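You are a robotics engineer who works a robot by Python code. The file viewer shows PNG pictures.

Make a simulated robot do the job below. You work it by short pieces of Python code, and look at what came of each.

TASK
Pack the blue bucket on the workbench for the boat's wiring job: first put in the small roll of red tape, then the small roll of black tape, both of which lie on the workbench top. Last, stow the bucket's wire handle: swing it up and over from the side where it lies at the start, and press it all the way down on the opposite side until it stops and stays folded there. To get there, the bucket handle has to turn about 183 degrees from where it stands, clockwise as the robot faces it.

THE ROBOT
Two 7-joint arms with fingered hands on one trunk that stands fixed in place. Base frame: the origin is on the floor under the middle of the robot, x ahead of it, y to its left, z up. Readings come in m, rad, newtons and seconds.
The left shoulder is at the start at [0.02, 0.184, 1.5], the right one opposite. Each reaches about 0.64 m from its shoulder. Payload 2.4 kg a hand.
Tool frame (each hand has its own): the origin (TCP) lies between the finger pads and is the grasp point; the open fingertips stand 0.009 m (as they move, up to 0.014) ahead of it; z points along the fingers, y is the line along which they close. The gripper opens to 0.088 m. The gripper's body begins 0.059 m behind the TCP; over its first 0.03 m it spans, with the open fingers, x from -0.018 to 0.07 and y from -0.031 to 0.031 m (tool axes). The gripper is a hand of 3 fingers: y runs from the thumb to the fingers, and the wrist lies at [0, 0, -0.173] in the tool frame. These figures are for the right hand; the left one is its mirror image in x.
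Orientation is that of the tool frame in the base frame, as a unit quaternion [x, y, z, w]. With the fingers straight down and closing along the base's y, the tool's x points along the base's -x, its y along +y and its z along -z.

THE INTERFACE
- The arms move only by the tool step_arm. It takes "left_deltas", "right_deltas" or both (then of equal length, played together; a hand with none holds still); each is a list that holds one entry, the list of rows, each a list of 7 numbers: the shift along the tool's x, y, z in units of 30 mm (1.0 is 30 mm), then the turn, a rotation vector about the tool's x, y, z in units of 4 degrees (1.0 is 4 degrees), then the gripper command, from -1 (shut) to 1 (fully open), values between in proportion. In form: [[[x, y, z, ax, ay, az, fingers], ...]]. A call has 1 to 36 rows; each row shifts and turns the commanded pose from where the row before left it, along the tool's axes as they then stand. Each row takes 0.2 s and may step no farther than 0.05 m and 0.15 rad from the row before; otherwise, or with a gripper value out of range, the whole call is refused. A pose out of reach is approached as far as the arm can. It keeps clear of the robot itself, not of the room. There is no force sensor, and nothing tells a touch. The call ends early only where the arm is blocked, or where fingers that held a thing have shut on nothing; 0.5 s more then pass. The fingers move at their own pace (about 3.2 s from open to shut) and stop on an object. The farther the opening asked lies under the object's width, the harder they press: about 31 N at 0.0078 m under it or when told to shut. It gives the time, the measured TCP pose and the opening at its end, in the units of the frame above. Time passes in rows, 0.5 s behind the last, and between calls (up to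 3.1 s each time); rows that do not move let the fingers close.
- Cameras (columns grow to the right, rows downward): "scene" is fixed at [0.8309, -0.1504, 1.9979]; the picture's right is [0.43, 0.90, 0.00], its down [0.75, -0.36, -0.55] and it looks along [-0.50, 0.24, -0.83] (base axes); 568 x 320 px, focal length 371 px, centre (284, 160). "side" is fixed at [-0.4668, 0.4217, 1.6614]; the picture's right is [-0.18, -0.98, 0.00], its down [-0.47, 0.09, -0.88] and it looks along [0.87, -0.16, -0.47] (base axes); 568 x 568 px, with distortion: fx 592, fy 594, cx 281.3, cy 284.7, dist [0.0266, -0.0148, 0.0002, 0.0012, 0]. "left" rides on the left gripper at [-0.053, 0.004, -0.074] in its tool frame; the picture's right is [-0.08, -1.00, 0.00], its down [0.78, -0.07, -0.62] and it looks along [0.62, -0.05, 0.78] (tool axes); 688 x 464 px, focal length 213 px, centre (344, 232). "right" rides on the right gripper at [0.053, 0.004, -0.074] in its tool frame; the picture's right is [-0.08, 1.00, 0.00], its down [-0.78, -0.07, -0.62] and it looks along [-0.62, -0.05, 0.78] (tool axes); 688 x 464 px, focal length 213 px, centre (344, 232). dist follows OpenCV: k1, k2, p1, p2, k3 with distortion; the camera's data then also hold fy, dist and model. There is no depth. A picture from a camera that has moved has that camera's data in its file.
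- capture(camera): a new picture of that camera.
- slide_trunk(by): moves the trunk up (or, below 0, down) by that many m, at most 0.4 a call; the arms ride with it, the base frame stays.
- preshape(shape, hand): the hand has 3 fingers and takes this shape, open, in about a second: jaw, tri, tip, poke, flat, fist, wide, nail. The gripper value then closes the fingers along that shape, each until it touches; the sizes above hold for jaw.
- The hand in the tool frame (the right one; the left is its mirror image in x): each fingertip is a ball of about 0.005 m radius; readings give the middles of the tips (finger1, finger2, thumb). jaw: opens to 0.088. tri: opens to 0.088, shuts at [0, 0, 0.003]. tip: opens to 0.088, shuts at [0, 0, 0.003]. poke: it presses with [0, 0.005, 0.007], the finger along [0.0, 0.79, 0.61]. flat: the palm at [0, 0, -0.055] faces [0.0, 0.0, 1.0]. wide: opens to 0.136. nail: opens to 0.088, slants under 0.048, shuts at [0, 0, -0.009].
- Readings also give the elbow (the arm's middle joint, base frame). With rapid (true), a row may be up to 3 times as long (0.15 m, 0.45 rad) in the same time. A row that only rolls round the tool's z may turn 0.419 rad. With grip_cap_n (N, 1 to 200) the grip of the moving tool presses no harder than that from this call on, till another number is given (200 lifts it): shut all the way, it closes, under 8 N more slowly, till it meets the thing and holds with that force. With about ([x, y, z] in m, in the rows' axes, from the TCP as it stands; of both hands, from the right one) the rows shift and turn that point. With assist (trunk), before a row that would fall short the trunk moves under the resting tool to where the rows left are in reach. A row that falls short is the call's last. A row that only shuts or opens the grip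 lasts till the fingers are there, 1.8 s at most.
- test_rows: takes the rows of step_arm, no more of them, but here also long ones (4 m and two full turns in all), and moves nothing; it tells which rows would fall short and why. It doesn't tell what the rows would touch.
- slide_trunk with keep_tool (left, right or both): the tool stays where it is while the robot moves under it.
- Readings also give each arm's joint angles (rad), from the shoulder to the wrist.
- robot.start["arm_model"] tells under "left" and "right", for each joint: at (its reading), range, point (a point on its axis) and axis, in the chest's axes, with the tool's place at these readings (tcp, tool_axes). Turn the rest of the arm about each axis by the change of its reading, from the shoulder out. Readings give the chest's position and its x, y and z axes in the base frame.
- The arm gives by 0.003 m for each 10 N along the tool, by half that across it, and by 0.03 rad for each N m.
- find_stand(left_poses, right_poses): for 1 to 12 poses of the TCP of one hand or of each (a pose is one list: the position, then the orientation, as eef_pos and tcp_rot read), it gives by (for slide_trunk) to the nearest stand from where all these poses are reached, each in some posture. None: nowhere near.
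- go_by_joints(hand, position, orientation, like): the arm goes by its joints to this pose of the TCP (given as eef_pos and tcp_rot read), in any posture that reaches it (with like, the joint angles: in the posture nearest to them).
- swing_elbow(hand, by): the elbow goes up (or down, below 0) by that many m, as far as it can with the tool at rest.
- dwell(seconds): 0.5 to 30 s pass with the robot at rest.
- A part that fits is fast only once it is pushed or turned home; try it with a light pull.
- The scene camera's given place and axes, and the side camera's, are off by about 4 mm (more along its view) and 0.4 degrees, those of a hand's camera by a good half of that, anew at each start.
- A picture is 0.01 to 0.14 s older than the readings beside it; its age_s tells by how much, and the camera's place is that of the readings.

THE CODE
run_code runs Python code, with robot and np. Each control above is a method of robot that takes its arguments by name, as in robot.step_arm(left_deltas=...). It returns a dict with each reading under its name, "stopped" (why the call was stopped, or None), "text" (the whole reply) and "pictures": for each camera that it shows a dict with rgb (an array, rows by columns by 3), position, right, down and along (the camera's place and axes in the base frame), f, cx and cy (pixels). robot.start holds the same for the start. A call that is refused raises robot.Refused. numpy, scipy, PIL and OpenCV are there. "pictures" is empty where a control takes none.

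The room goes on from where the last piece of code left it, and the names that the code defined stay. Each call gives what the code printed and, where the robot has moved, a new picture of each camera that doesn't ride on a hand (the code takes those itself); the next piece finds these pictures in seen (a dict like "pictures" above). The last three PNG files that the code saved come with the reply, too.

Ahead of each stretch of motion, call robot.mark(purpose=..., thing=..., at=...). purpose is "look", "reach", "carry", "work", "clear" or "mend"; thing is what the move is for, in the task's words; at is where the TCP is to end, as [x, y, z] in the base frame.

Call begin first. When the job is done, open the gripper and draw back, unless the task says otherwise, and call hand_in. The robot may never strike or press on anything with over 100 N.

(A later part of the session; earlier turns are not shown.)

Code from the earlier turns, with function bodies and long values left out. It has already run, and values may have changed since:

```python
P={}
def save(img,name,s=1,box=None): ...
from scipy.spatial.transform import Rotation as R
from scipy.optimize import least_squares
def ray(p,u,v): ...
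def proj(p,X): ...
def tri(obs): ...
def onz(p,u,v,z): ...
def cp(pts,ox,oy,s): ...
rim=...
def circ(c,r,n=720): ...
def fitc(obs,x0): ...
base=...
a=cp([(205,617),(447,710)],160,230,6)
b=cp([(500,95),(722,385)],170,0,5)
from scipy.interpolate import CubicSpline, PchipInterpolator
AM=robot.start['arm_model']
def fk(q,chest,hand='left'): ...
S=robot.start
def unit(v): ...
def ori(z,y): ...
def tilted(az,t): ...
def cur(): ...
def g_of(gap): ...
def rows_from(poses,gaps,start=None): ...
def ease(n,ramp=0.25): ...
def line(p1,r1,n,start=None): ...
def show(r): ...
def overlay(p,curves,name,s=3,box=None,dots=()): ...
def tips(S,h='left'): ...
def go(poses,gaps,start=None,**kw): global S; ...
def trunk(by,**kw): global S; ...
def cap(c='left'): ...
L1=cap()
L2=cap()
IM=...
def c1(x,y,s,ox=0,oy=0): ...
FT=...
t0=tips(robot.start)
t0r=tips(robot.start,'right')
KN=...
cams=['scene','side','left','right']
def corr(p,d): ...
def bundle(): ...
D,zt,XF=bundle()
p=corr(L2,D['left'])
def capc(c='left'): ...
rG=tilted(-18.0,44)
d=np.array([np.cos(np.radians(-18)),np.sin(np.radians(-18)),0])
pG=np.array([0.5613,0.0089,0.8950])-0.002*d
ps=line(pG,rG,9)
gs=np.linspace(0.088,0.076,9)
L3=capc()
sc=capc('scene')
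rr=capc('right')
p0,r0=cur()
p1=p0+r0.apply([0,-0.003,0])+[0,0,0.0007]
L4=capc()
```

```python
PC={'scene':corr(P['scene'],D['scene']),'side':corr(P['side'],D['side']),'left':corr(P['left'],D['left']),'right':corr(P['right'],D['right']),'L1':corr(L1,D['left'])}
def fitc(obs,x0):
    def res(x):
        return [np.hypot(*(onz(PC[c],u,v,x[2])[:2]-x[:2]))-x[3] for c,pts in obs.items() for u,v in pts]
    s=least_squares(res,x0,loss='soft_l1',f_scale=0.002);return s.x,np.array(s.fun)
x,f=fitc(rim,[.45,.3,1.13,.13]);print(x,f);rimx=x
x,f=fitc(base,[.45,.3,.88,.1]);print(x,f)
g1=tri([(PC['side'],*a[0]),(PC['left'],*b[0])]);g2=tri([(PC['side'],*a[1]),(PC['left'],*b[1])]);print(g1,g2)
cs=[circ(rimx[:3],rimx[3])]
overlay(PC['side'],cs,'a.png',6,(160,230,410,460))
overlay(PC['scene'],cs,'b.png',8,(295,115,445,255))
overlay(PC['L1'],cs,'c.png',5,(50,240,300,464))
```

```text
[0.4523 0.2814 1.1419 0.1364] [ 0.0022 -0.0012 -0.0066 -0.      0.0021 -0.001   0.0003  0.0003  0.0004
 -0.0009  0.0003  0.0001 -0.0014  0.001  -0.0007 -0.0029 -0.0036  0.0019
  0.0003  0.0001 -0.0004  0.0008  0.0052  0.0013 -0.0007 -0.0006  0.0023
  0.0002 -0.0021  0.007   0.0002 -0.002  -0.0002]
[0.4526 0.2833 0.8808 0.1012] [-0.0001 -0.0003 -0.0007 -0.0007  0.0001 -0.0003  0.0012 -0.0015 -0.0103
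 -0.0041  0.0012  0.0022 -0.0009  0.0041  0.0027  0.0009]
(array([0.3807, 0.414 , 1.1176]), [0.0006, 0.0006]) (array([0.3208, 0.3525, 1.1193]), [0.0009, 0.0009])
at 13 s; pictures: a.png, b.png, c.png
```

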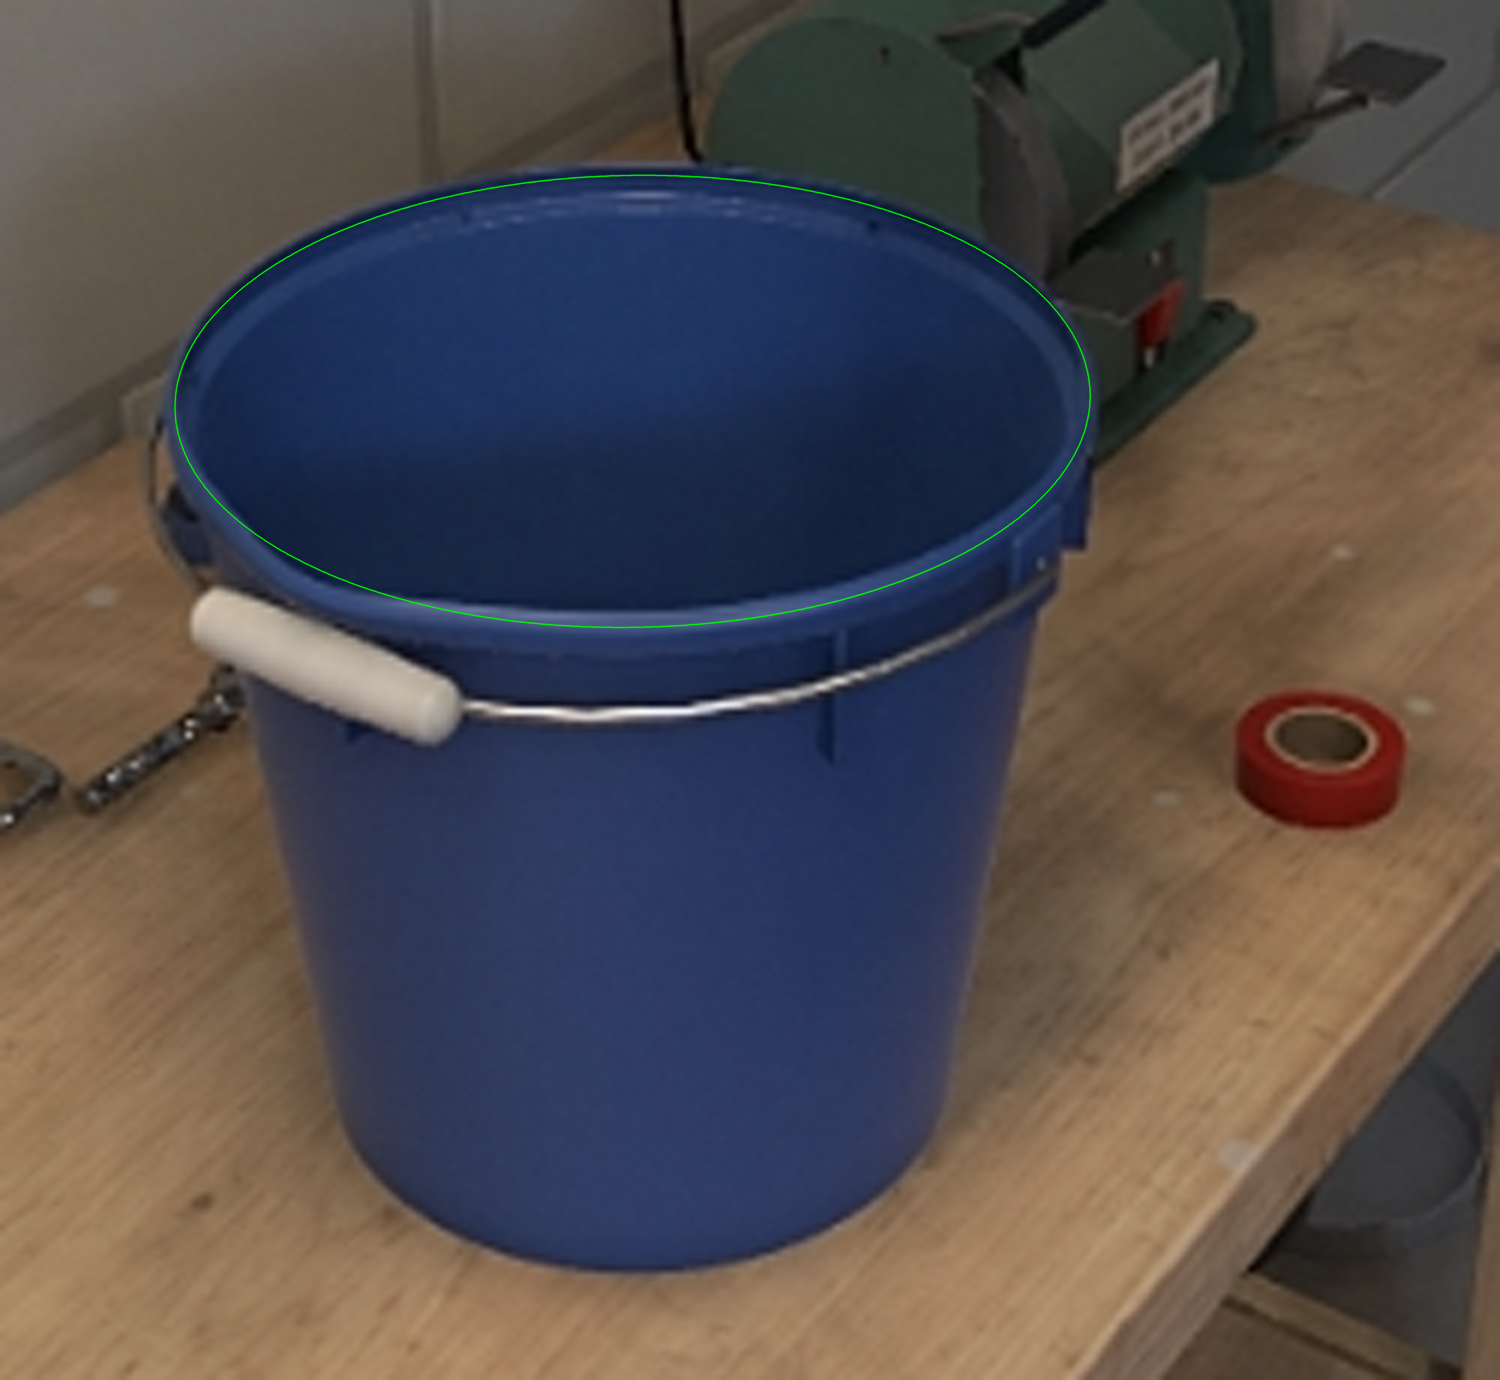

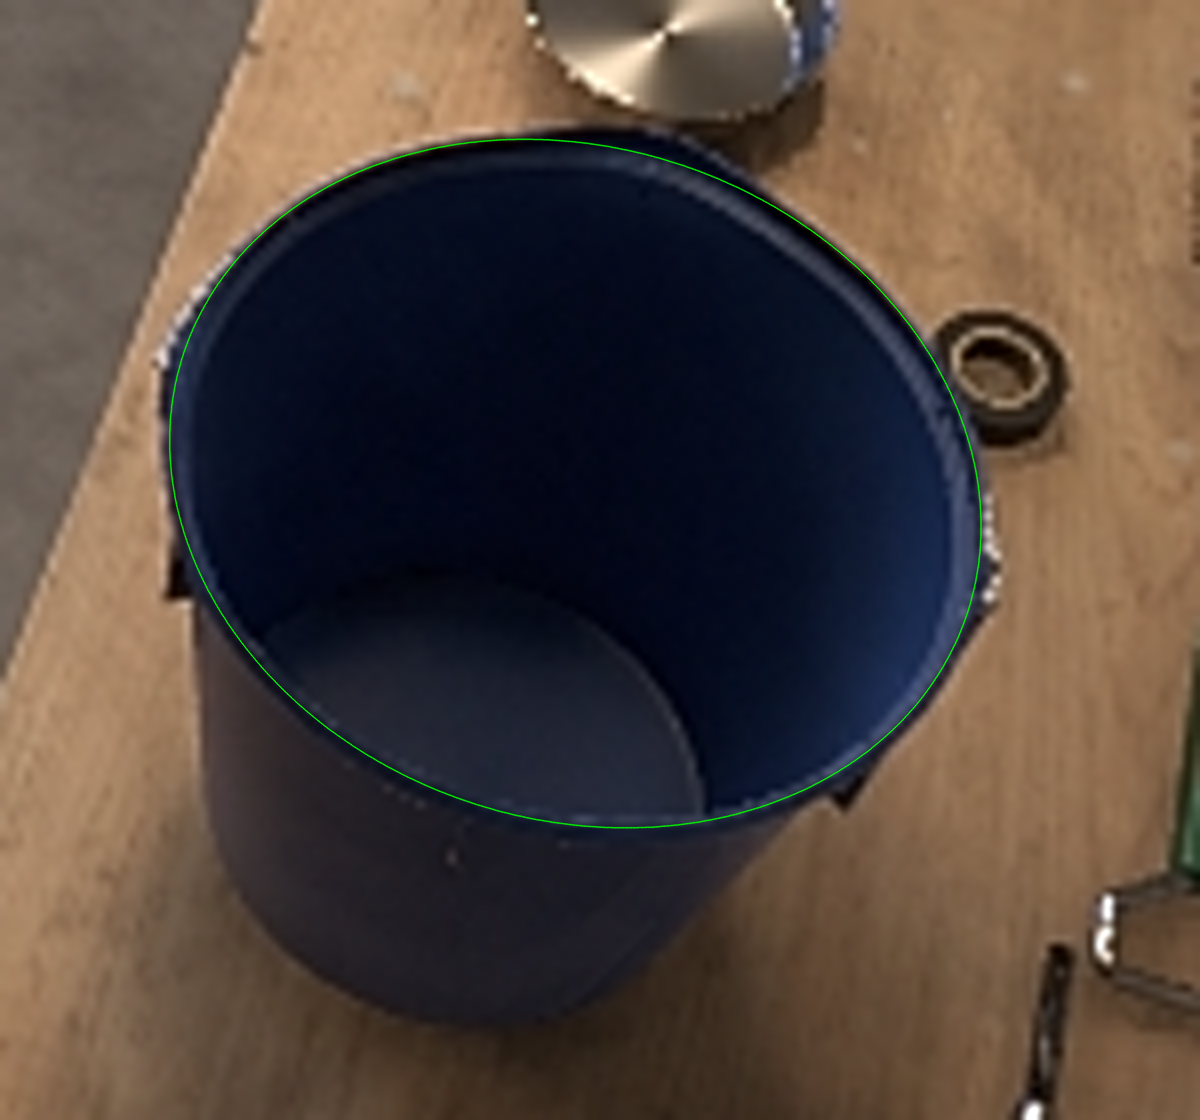

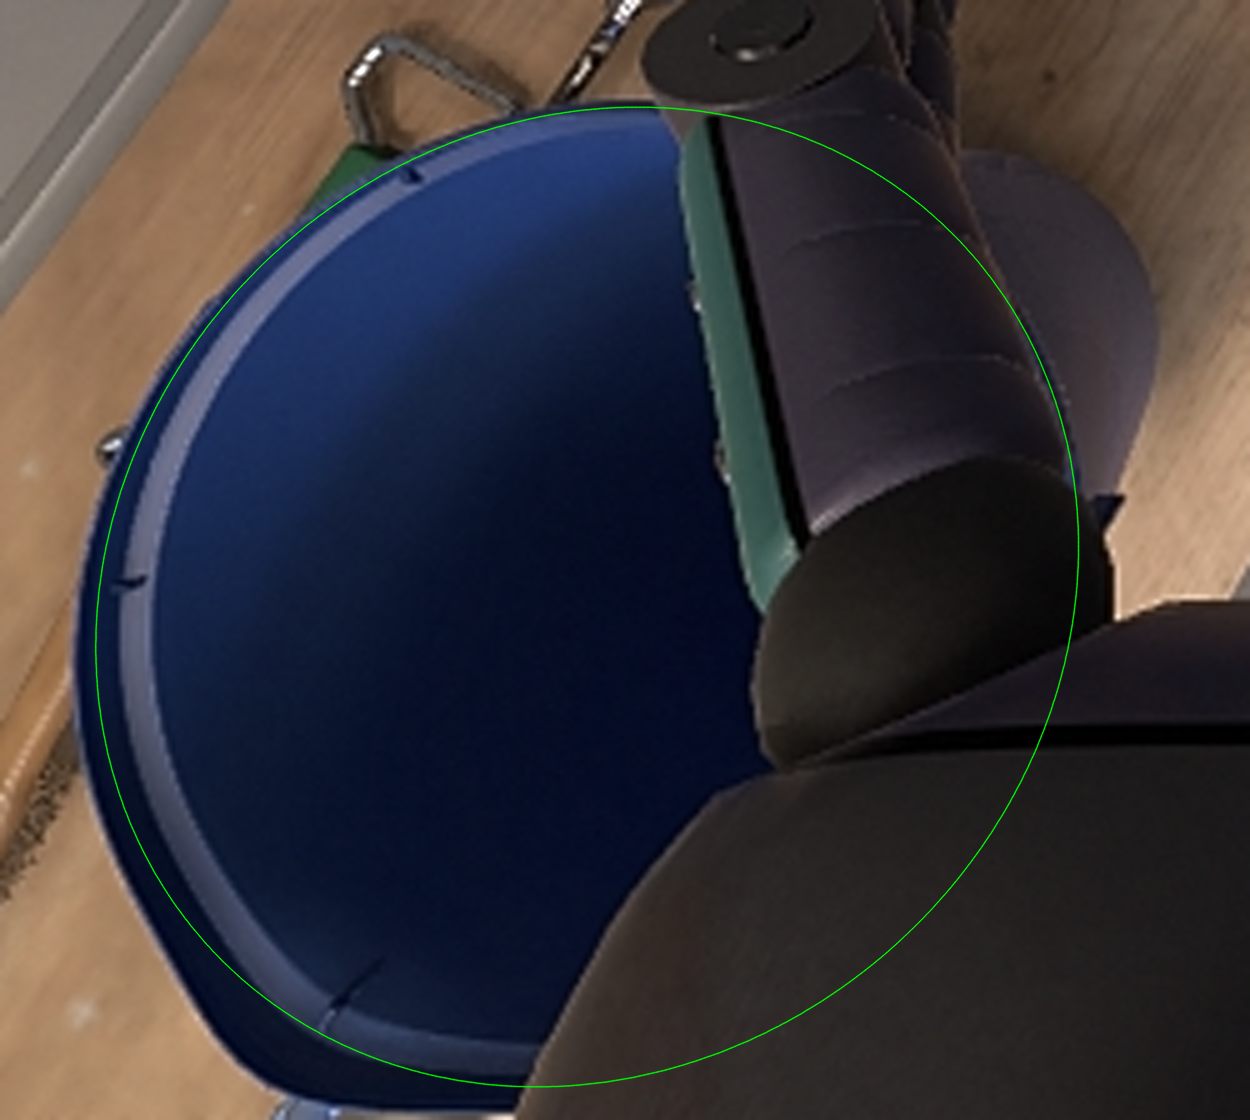

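```python
C=np.array([0.4525,0.2825]);ZR=1.145
lo=np.array(AM['left']['range'])[:,0];hi=np.array(AM['left']['range'])[:,1]
def ik(p,r,chz,q0,elbow=None,we=0.02,wq=0.001):
    chest=np.array([0.0002,0.0005,chz]);Rt=r.as_matrix()
    def res(q):
        t,Rm,pts,_=fk(q,chest)
        o=list((t-p)*10)+list(R.from_matrix(Rt.T@Rm).as_rotvec()*2)+list(wq*(q-q0))
        if elbow is not None: o+=list(we*(pts[3]-elbow))
        return o
    s=least_squares(res,np.clip(q0,lo+1e-3,hi-1e-3),bounds=(lo,hi))
    return s.x,np.linalg.norm(s.fun[:6]),fk(s.x,chest)
rimc=circ([*C,ZR-0.002],0.133,180)
def segd(a,b,Q):
    t=np.clip((Q-a)@(b-a)/((b-a)@(b-a)),0,1);dd=np.linalg.norm(Q-a-t[:,None]*(b-a),axis=1);i=dd.argmin();return dd[i],t[i]
dB=unit([*(C-[0.02,0.185]),0]);azB=np.degrees(np.arctan2(dB[1],dB[0]));print(azB,np.linalg.norm(C-[0.02,0.185]))
q0=np.array(S['left_joint angles'])
for wz in (1.085,1.095):
 for chz in (1.18,1.21,1.24,1.27):
  for w in (0.405,0.415,0.425,0.435):
    r_=tilted(azB,10);W=np.array([0.02,0.185,wz])+w*dB;p=W+r_.apply([0,0,.173])
    q,e,(t,Rm,pts,_)=ik(p,r_,chz,q0,elbow=np.array([.26,.24,2]))
    if e<0.01: print(wz,chz,w,'q4',q[3].round(2),'tcp',p,'clear',np.round(segd(pts[4],pts[5],rimc),3))
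```

```text
12.704023614056839 0.44335369627420496
1.085 1.18 0.405 q4 1.14 tcp [0.4444 0.2807 0.9146] clear [0.03  0.288]
1.085 1.18 0.415 q4 1.03 tcp [0.4541 0.2829 0.9146] clear [0.03 0.23]
1.085 1.18 0.425 q4 0.92 tcp [0.4639 0.2851 0.9146] clear [0.029 0.167]
1.085 1.18 0.435 q4 0.78 tcp [0.4737 0.2873 0.9146] clear [0.025 0.1  ]
1.085 1.21 0.405 q4 1.05 tcp [0.4444 0.2807 0.9146] clear [0.033 0.294]
1.085 1.21 0.415 q4 0.94 tcp [0.4541 0.2829 0.9146] clear [0.033 0.234]
1.085 1.21 0.425 q4 0.82 tcp [0.4639 0.2851 0.9146] clear [0.031 0.17 ]
1.085 1.21 0.435 q4 0.65 tcp [0.4737 0.2873 0.9146] clear [0.025 0.1  ]
1.085 1.24 0.405 q4 0.94 tcp [0.4444 0.2807 0.9146] clear [0.033 0.295]
1.085 1.24 0.415 q4 0.82 tcp [0.4541 0.2829 0.9146] clear [0.033 0.234]
1.085 1.24 0.425 q4 0.65 tcp [0.4639 0.2851 0.9146] clear [0.028 0.165]
1.085 1.24 0.435 q4 0.36 tcp [0.4737 0.2873 0.9146] clear [0.013 0.089]
1.085 1.27 0.405 q4 0.78 tcp [0.4444 0.2807 0.9146] clear [0.031 0.291]
1.085 1.27 0.415 q4 0.61 tcp [0.4541 0.2829 0.9146] clear [0.027 0.225]
1.085 1.27 0.425 q4 0.23 tcp [0.4639 0.2851 0.9146] clear [0.008 0.15 ]
1.095 1.18 0.405 q4 1.16 tcp [0.4444 0.2807 0.9246] clear [0.035 0.334]
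1.095 1.18 0.415 q4 1.06 tcp [0.4541 0.2829 0.9246] clear [0.037 0.273]
1.095 1.18 0.425 q4 0.94 tcp [0.4639 0.2851 0.9246] clear [0.036 0.208]
1.095 1.18 0.435 q4 0.81 tcp [0.4737 0.2873 0.9246] clear [0.033 0.138]
1.095 1.21 0.405 q4 1.08 tcp [0.4444 0.2807 0.9246] clear [0.039 0.342]
1.095 1.21 0.415 q4 0.98 tcp [0.4541 0.2829 0.9246] clear [0.039 0.28 ]
1.095 1.21 0.425 q4 0.85 tcp [0.4639 0.2851 0.9246] clear [0.038 0.213]
1.095 1.21 0.435 q4 0.7 tcp [0.4737 0.2873 0.9246] clear [0.034 0.14 ]
1.095 1.24 0.405 q4 0.98 tcp [0.4444 0.2807 0.9246] clear [0.04  0.346]
1.095 1.24 0.415 q4 0.86 tcp [0.4541 0.2829 0.9246] clear [0.04  0.282]
1.095 1.24 0.425 q4 0.72 tcp [0.4639 0.2851 0.9246] clear [0.037 0.211]
1.095 1.24 0.435 q4 0.5 tcp [0.4737 0.2873 0.9246] clear [0.028 0.131]
1.095 1.27 0.405 q4 0.84 tcp [0.4444 0.2807 0.9246] clear [0.039 0.343]
1.095 1.27 0.415 q4 0.69 tcp [0.4541 0.2829 0.9246] clear [0.037 0.275]
1.095 1.27 0.425 q4 0.46 tcp [0.4639 0.2851 0.9246] clear [0.029 0.195]
at 13 s; pictures: none, as the robot has not moved
```

```python
def path(way,n,start=None,ramp=0.2):
    way=[start or cur()]+[(np.array(p,float),r) for p,r in way]
    Pp=np.array([w[0] for w in way]);Rs=R.concatenate([w[1] for w in way])
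    dl=np.linalg.norm(np.diff(Pp,axis=0),axis=1)+0.1*(Rs[:-1].inv()*Rs[1:]).magnitude()
    t=np.r_[0,np.cumsum(dl)];t/=t[-1]
    sp=PchipInterpolator(t,Pp);rv=PchipInterpolator(t,(Rs[0].inv()*Rs).as_rotvec())
    return [(sp(min(s,1)),Rs[0]*R.from_rotvec(rv(min(s,1)))) for s in ease(n,ramp)]
robot.mark(purpose='carry',thing='small roll of red tape',at=[0.464,0.285,0.93])
r=trunk(0.14)
L5=capc();save(L5['rgb'],'a.png',2)
```

```text
stopped None
time 14.8
left_eef_pos [0.5591, 0.0102, 1.0345]
left_tcp_rot [0.148, 0.915, -0.06, 0.371]
left_finger_gap 0.0523
left_fingertips [[-0.0076, 0.0315, 0.0037], [0.0081, 0.0304, 0.003], [-0.0001, -0.0344, 0.0032]]
left_joint angles [1.702, -0.365, -0.138, 0.642, 0.391, -0.297, 1.342]
left_elbow [0.2437, 0.1021, 1.2462]
chest position [0.0003, -0.0008, 1.242]
at 15 s; pictures: scene, side, a.png
```

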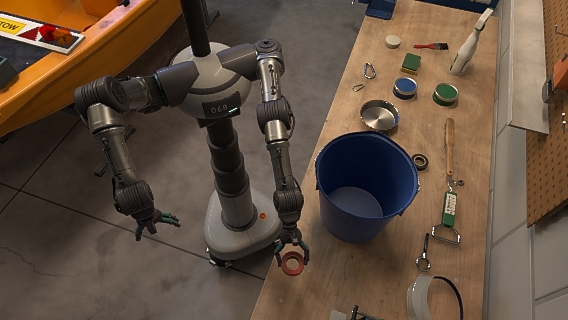

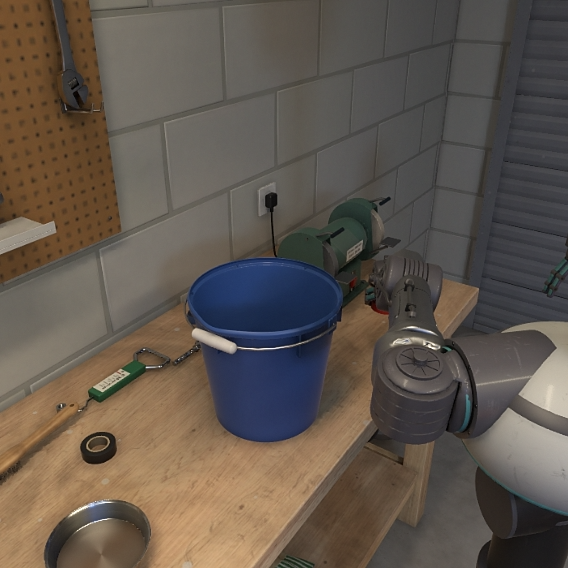

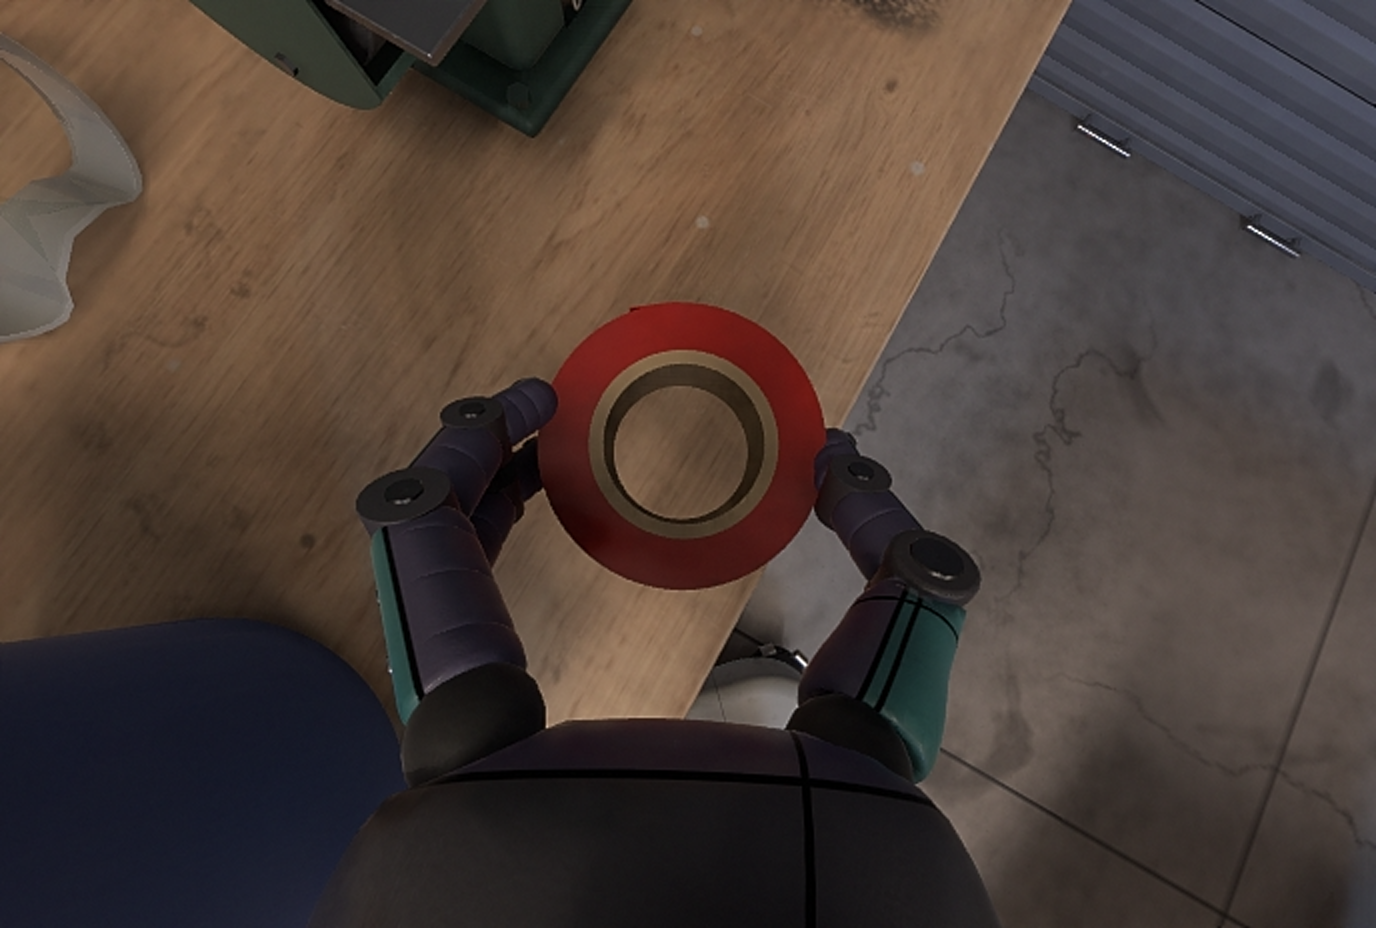

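```python
lB=np.array([-dB[1],dB[0],0])
def inb(wz,side,fw=0.028,w=0.411):
    W=np.array([0.02,0.185,wz])+w*dB+0.2*side*lB
    h=fw*dB+0.8*side*lB;z=h+np.array([0,0,-np.sqrt(.173**2-h@h)])
    return W+z,ori(z,lB)
pE,rE=inb(1.18,-0.035)
way=[([0.535,0.022,1.16],tilted(-17,40)),([0.505,0.10,1.22],tilted(-9,28)),([0.47,0.215,1.20],tilted(5,15)),(pE+[0,0.01,0.10],rE),(pE,rE)]
ps=path(way,26)
for p,r_ in ps: print(p,np.linalg.norm(p[:2]-C).round(3))
print(robot.test_rows(left_deltas=[rows_from(ps,0)])['text'])
robot.mark(purpose='carry',thing='small roll of red tape',at=list(map(float,inb(1.095,-0.035)[0])))
r=go(ps,0)
def clr():
    _,_,pts,_=fk(S['left_joint angles'],np.array(S['chest position']));print('pts',pts[3:6],'clear',segd(pts[4],pts[5],rimc));return pts
pts=clr()
L6=capc();save(L6['rgb'],'a.png',2)
rr=capc('right');save(rr['rgb'],'b.png',2)
```

```text
[0.5585 0.0102 1.0395] 0.292
[0.5565 0.0104 1.0537] 0.291
[0.5534 0.0112 1.0751] 0.289
[0.5491 0.0129 1.1004] 0.286
[0.544  0.0158 1.1259] 0.282
[0.5385 0.0194 1.1484] 0.277
[0.5326 0.0246 1.1672] 0.27
[0.5262 0.0373 1.1857] 0.256
[0.5193 0.0563 1.2025] 0.236
[0.5122 0.078  1.2149] 0.213
[0.5054 0.0989 1.22  ] 0.191
[0.4985 0.1198 1.2193] 0.169
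[0.4913 0.1432 1.217 ] 0.145
[0.4843 0.1671 1.2134] 0.12
[0.4777 0.1895 1.2086] 0.096
[0.4721 0.2083 1.2029] 0.077
[0.4675 0.2226 1.1947] 0.062
[0.463  0.2365 1.1774] 0.047
[0.459  0.2483 1.1537] 0.035
[0.4565 0.2559 1.1276] 0.027
[0.4559 0.2574 1.1023] 0.025
[0.4559 0.2568 1.0762] 0.026
[0.4559 0.2548 1.051 ] 0.028
[0.4559 0.2516 1.0302] 0.031
[0.4559 0.2486 1.0164] 0.034
[0.4559 0.2474 1.0116] 0.035
every row is in reach
left fingertips at the last pose, as now bent (base frame): [[0.456, 0.278, 1.005], [0.441, 0.274, 1.003], [0.462, 0.212, 1.015]]
stopped None
time 20.4
left_eef_pos [0.4547, 0.2439, 1.0123]
left_tcp_rot [-0.106, 0.988, -0.073, 0.09]
left_finger_gap 0.0523
left_fingertips [[-0.0076, 0.0315, 0.0037], [0.0081, 0.0304, 0.003], [-0.0001, -0.0344, 0.0032]]
left_joint angles [1.995, 0.169, -0.105, 1.168, 0.302, -0.674, 1.367]
left_elbow [0.2422, 0.2296, 1.3122]
chest position [0.0003, -0.0006, 1.2415]
pts [[0.2451 0.2268 1.3149]
 [0.3132 0.2411 1.2859]
 [0.4204 0.2654 1.1837]] clear (np.float64(0.09598272177073003), np.float64(0.713715114532604))
at 20 s; pictures: scene, side, a.png, b.png
```

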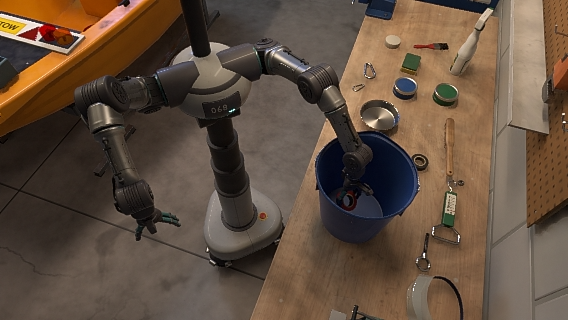

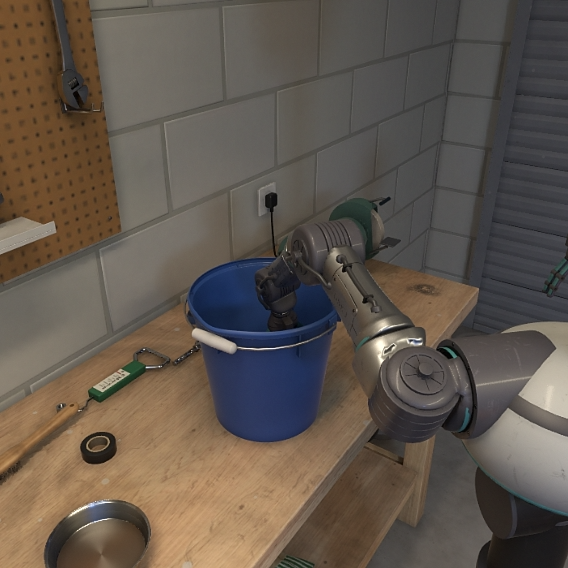

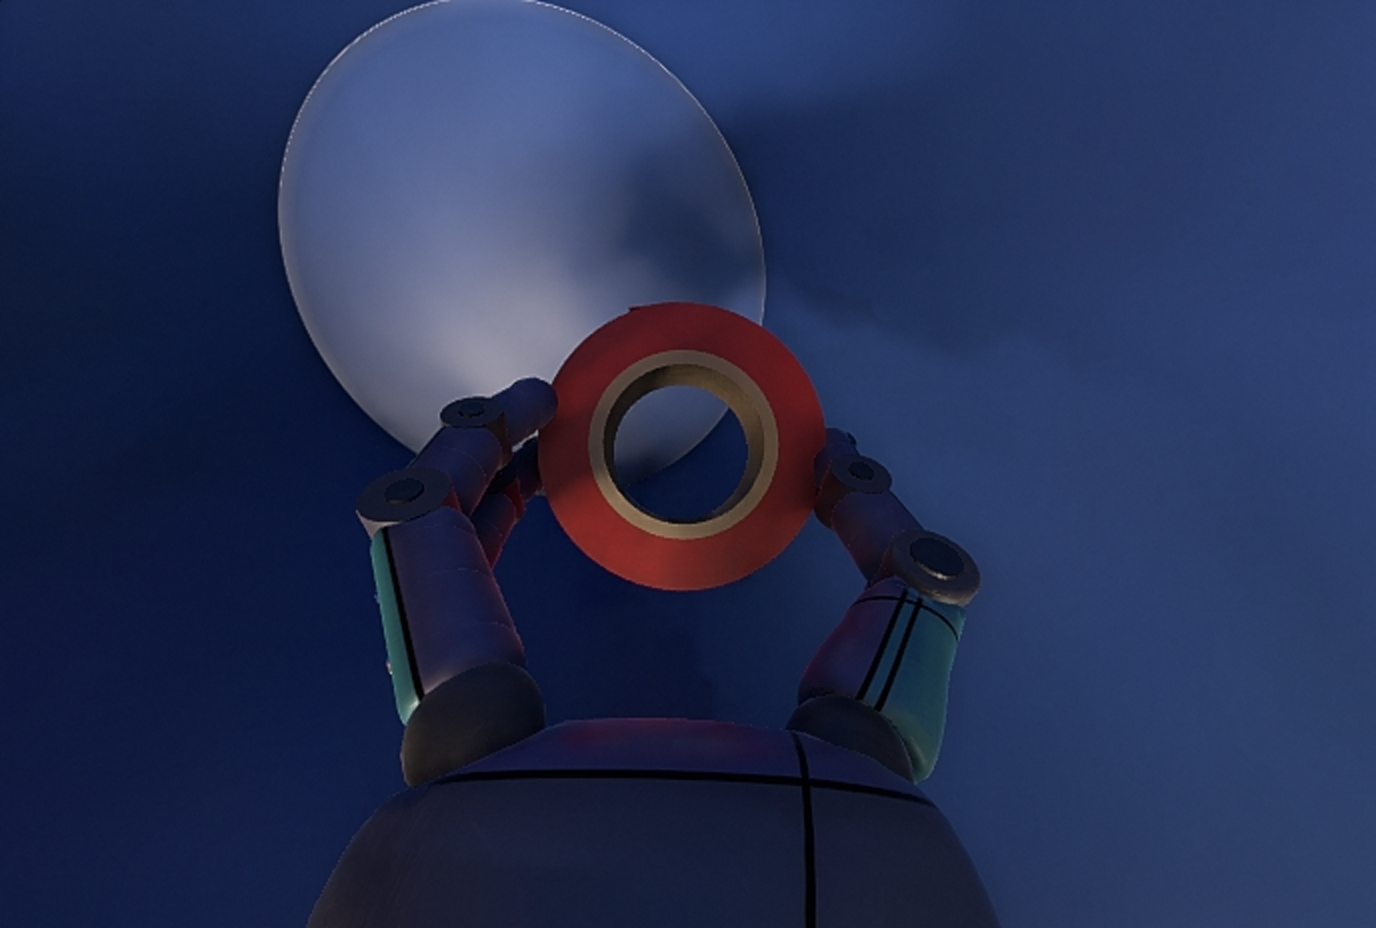

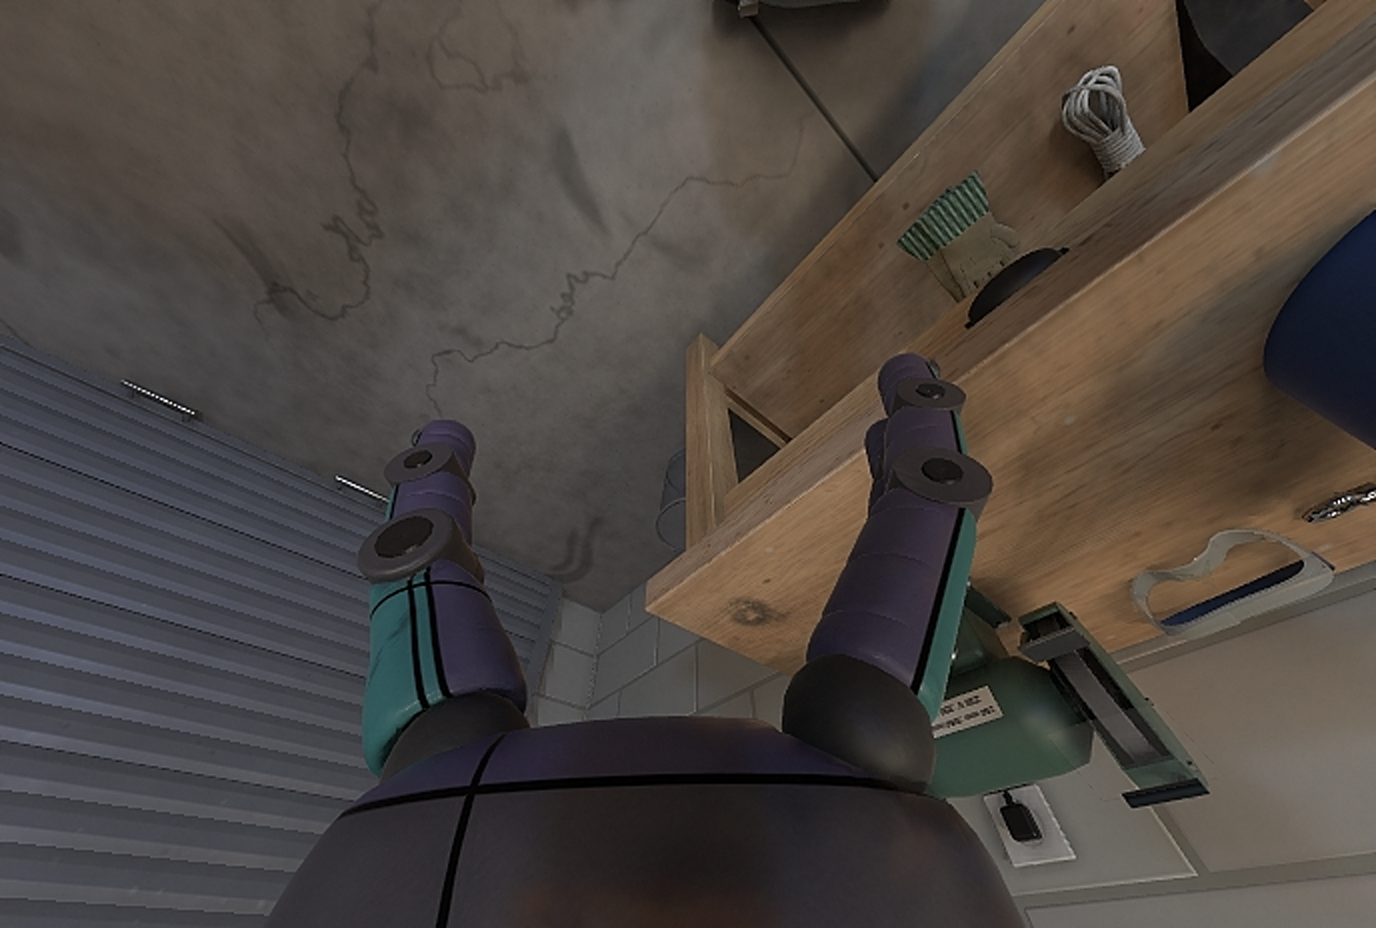

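```python
PC['L6']=L6
fl={'L6':cp([(278,210),(290,125),(340,50),(420,5),(560,8),(660,65),(735,165),(765,280),(300,310),(350,395),(410,450)],0,0,2),
'scene':cp([(270,632),(400,572),(520,578),(620,630),(680,710),(703,800)],295,115,8),
'left':cp([(712,30),(745,150),(830,255),(950,297),(1060,260),(1140,170),(1188,40)],170,0,5)}
x,f=fitc(fl,[.45,.28,.89,.1]);print(x,f)
sd=capc('side');sc=capc('scene')
def tube(a,b,r,p):
    n=unit(np.cross(b-a,a-p['position']));return [np.array([a+r*n,b+r*n]),np.array([a-r*n,b-r*n])]
overlay(sd,tube(pts[4],pts[5],0.035,sd),'a.png',6,(240,190,450,400),dots=list(pts[3:6]))
overlay(sc,tube(pts[4],pts[5],0.035,sc),'b.png',8,(280,55,420,215),dots=list(pts[3:6]))
```

```text
[0.4525 0.2819 0.8884 0.1009] [ 0.      0.0009  0.0007  0.0002 -0.0003 -0.0007 -0.0017 -0.0012 -0.001
 -0.0008 -0.0005 -0.0012 -0.0016  0.0015  0.0031  0.0011 -0.0003 -0.0007
  0.0003 -0.0014 -0.0006  0.0021  0.0033  0.0021]
at 20 s; pictures: a.png, b.png
```

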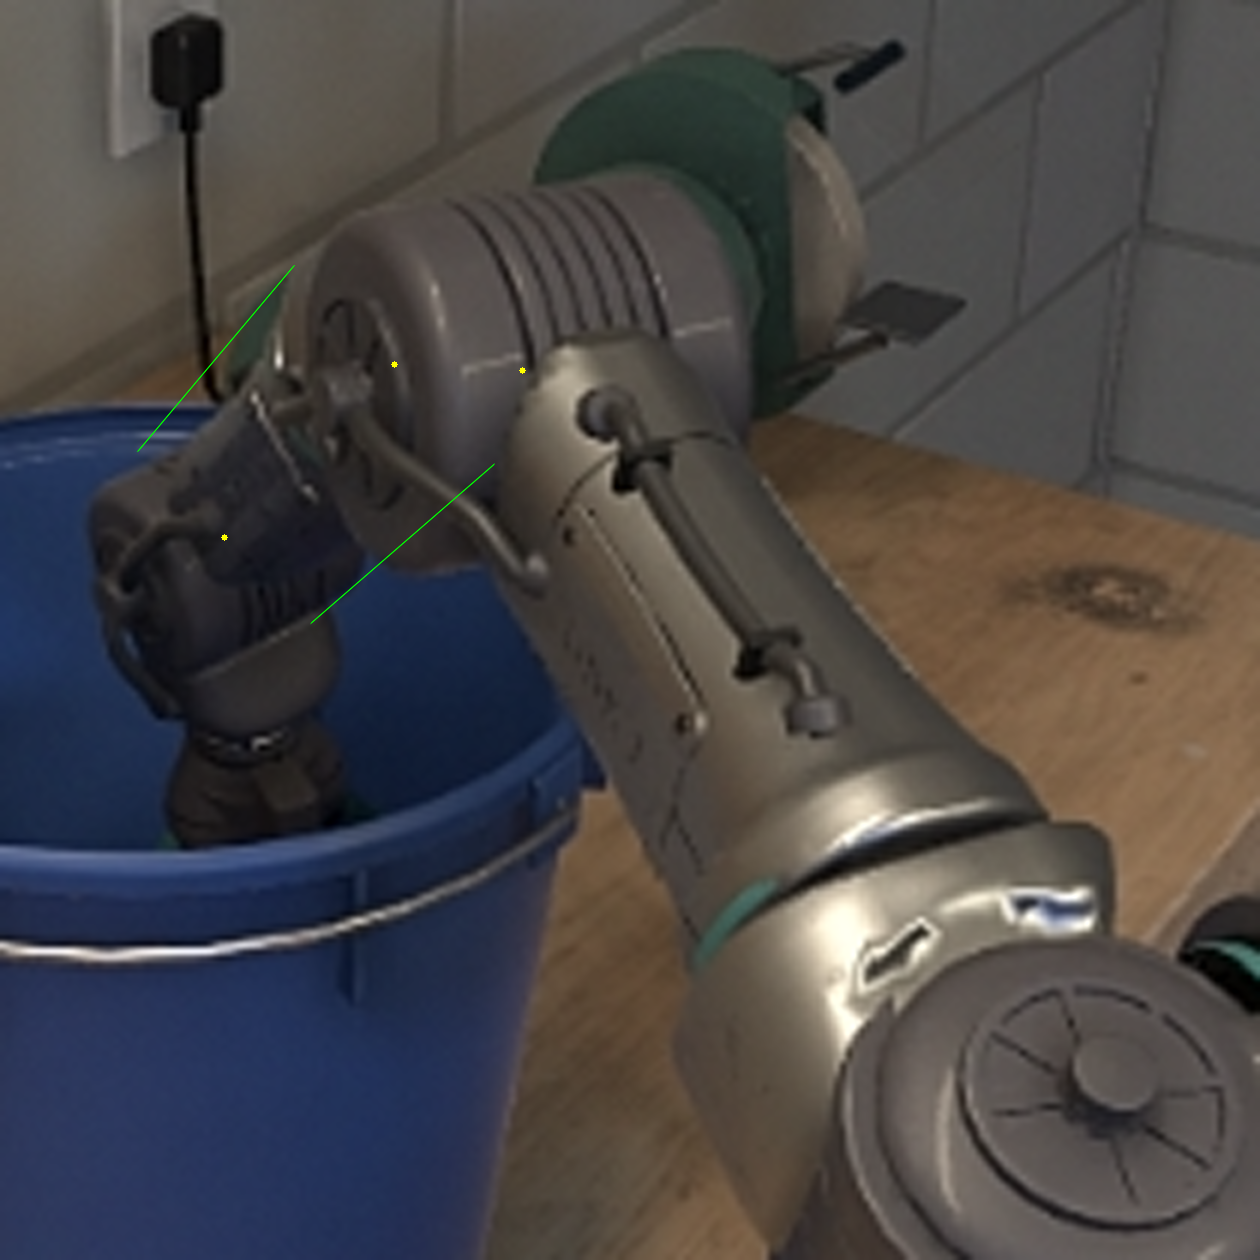

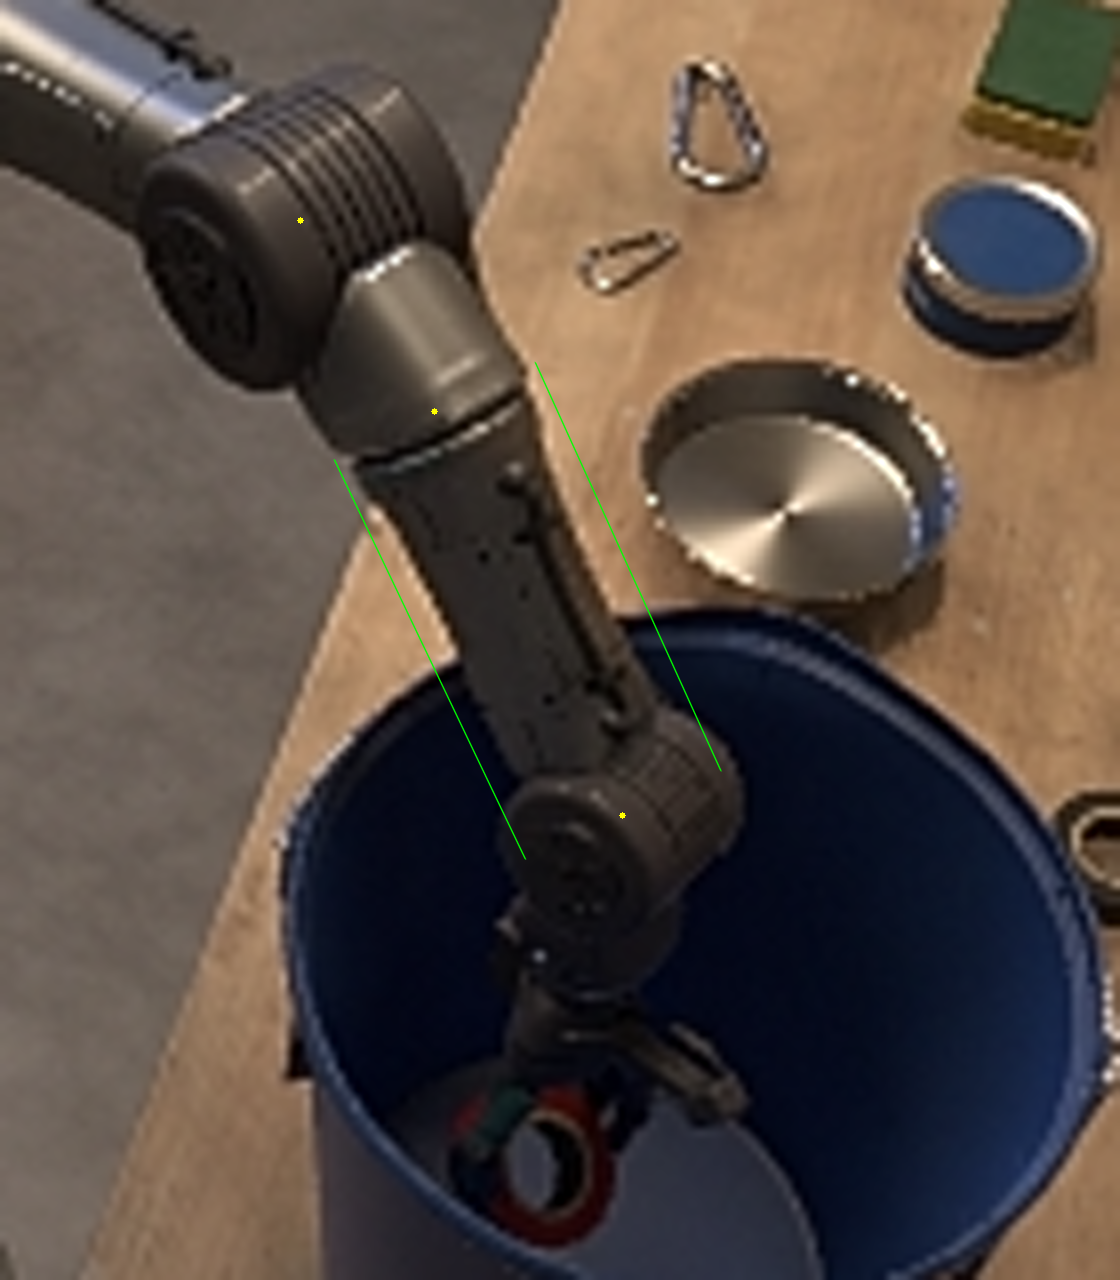

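```python
p0,r0=cur()
p1=np.array([0.4552,0.2445,0.924])
r=go(line(p1,r0,8),0)
pts=clr()
L7=capc();save(L7['rgb'],'a.png',2)
sd=capc('side');sc=capc('scene')
overlay(sd,cs,'b.png',5,(160,230,410,460))
overlay(sc,cs,'c.png',7,(280,65,440,255))
```

```text
stopped None
time 22.4
left_eef_pos [0.4546, 0.2474, 0.925]
left_tcp_rot [-0.106, 0.988, -0.073, 0.09]
left_finger_gap 0.0523
left_fingertips [[-0.0076, 0.0315, 0.0037], [0.0081, 0.0304, 0.003], [-0.0001, -0.0344, 0.0032]]
left_joint angles [1.672, 0.195, -0.044, 0.925, 0.332, -0.602, 1.328]
left_elbow [0.2558, 0.233, 1.2357]
chest position [0.0002, -0.0006, 1.2416]
pts [[0.2558 0.2313 1.2395]
 [0.3214 0.2454 1.2053]
 [0.4207 0.2681 1.0951]] clear (np.float64(0.03989297149751443), np.float64(0.32030732337208717))
at 22 s; pictures: scene, side, a.png, b.png, c.png
```

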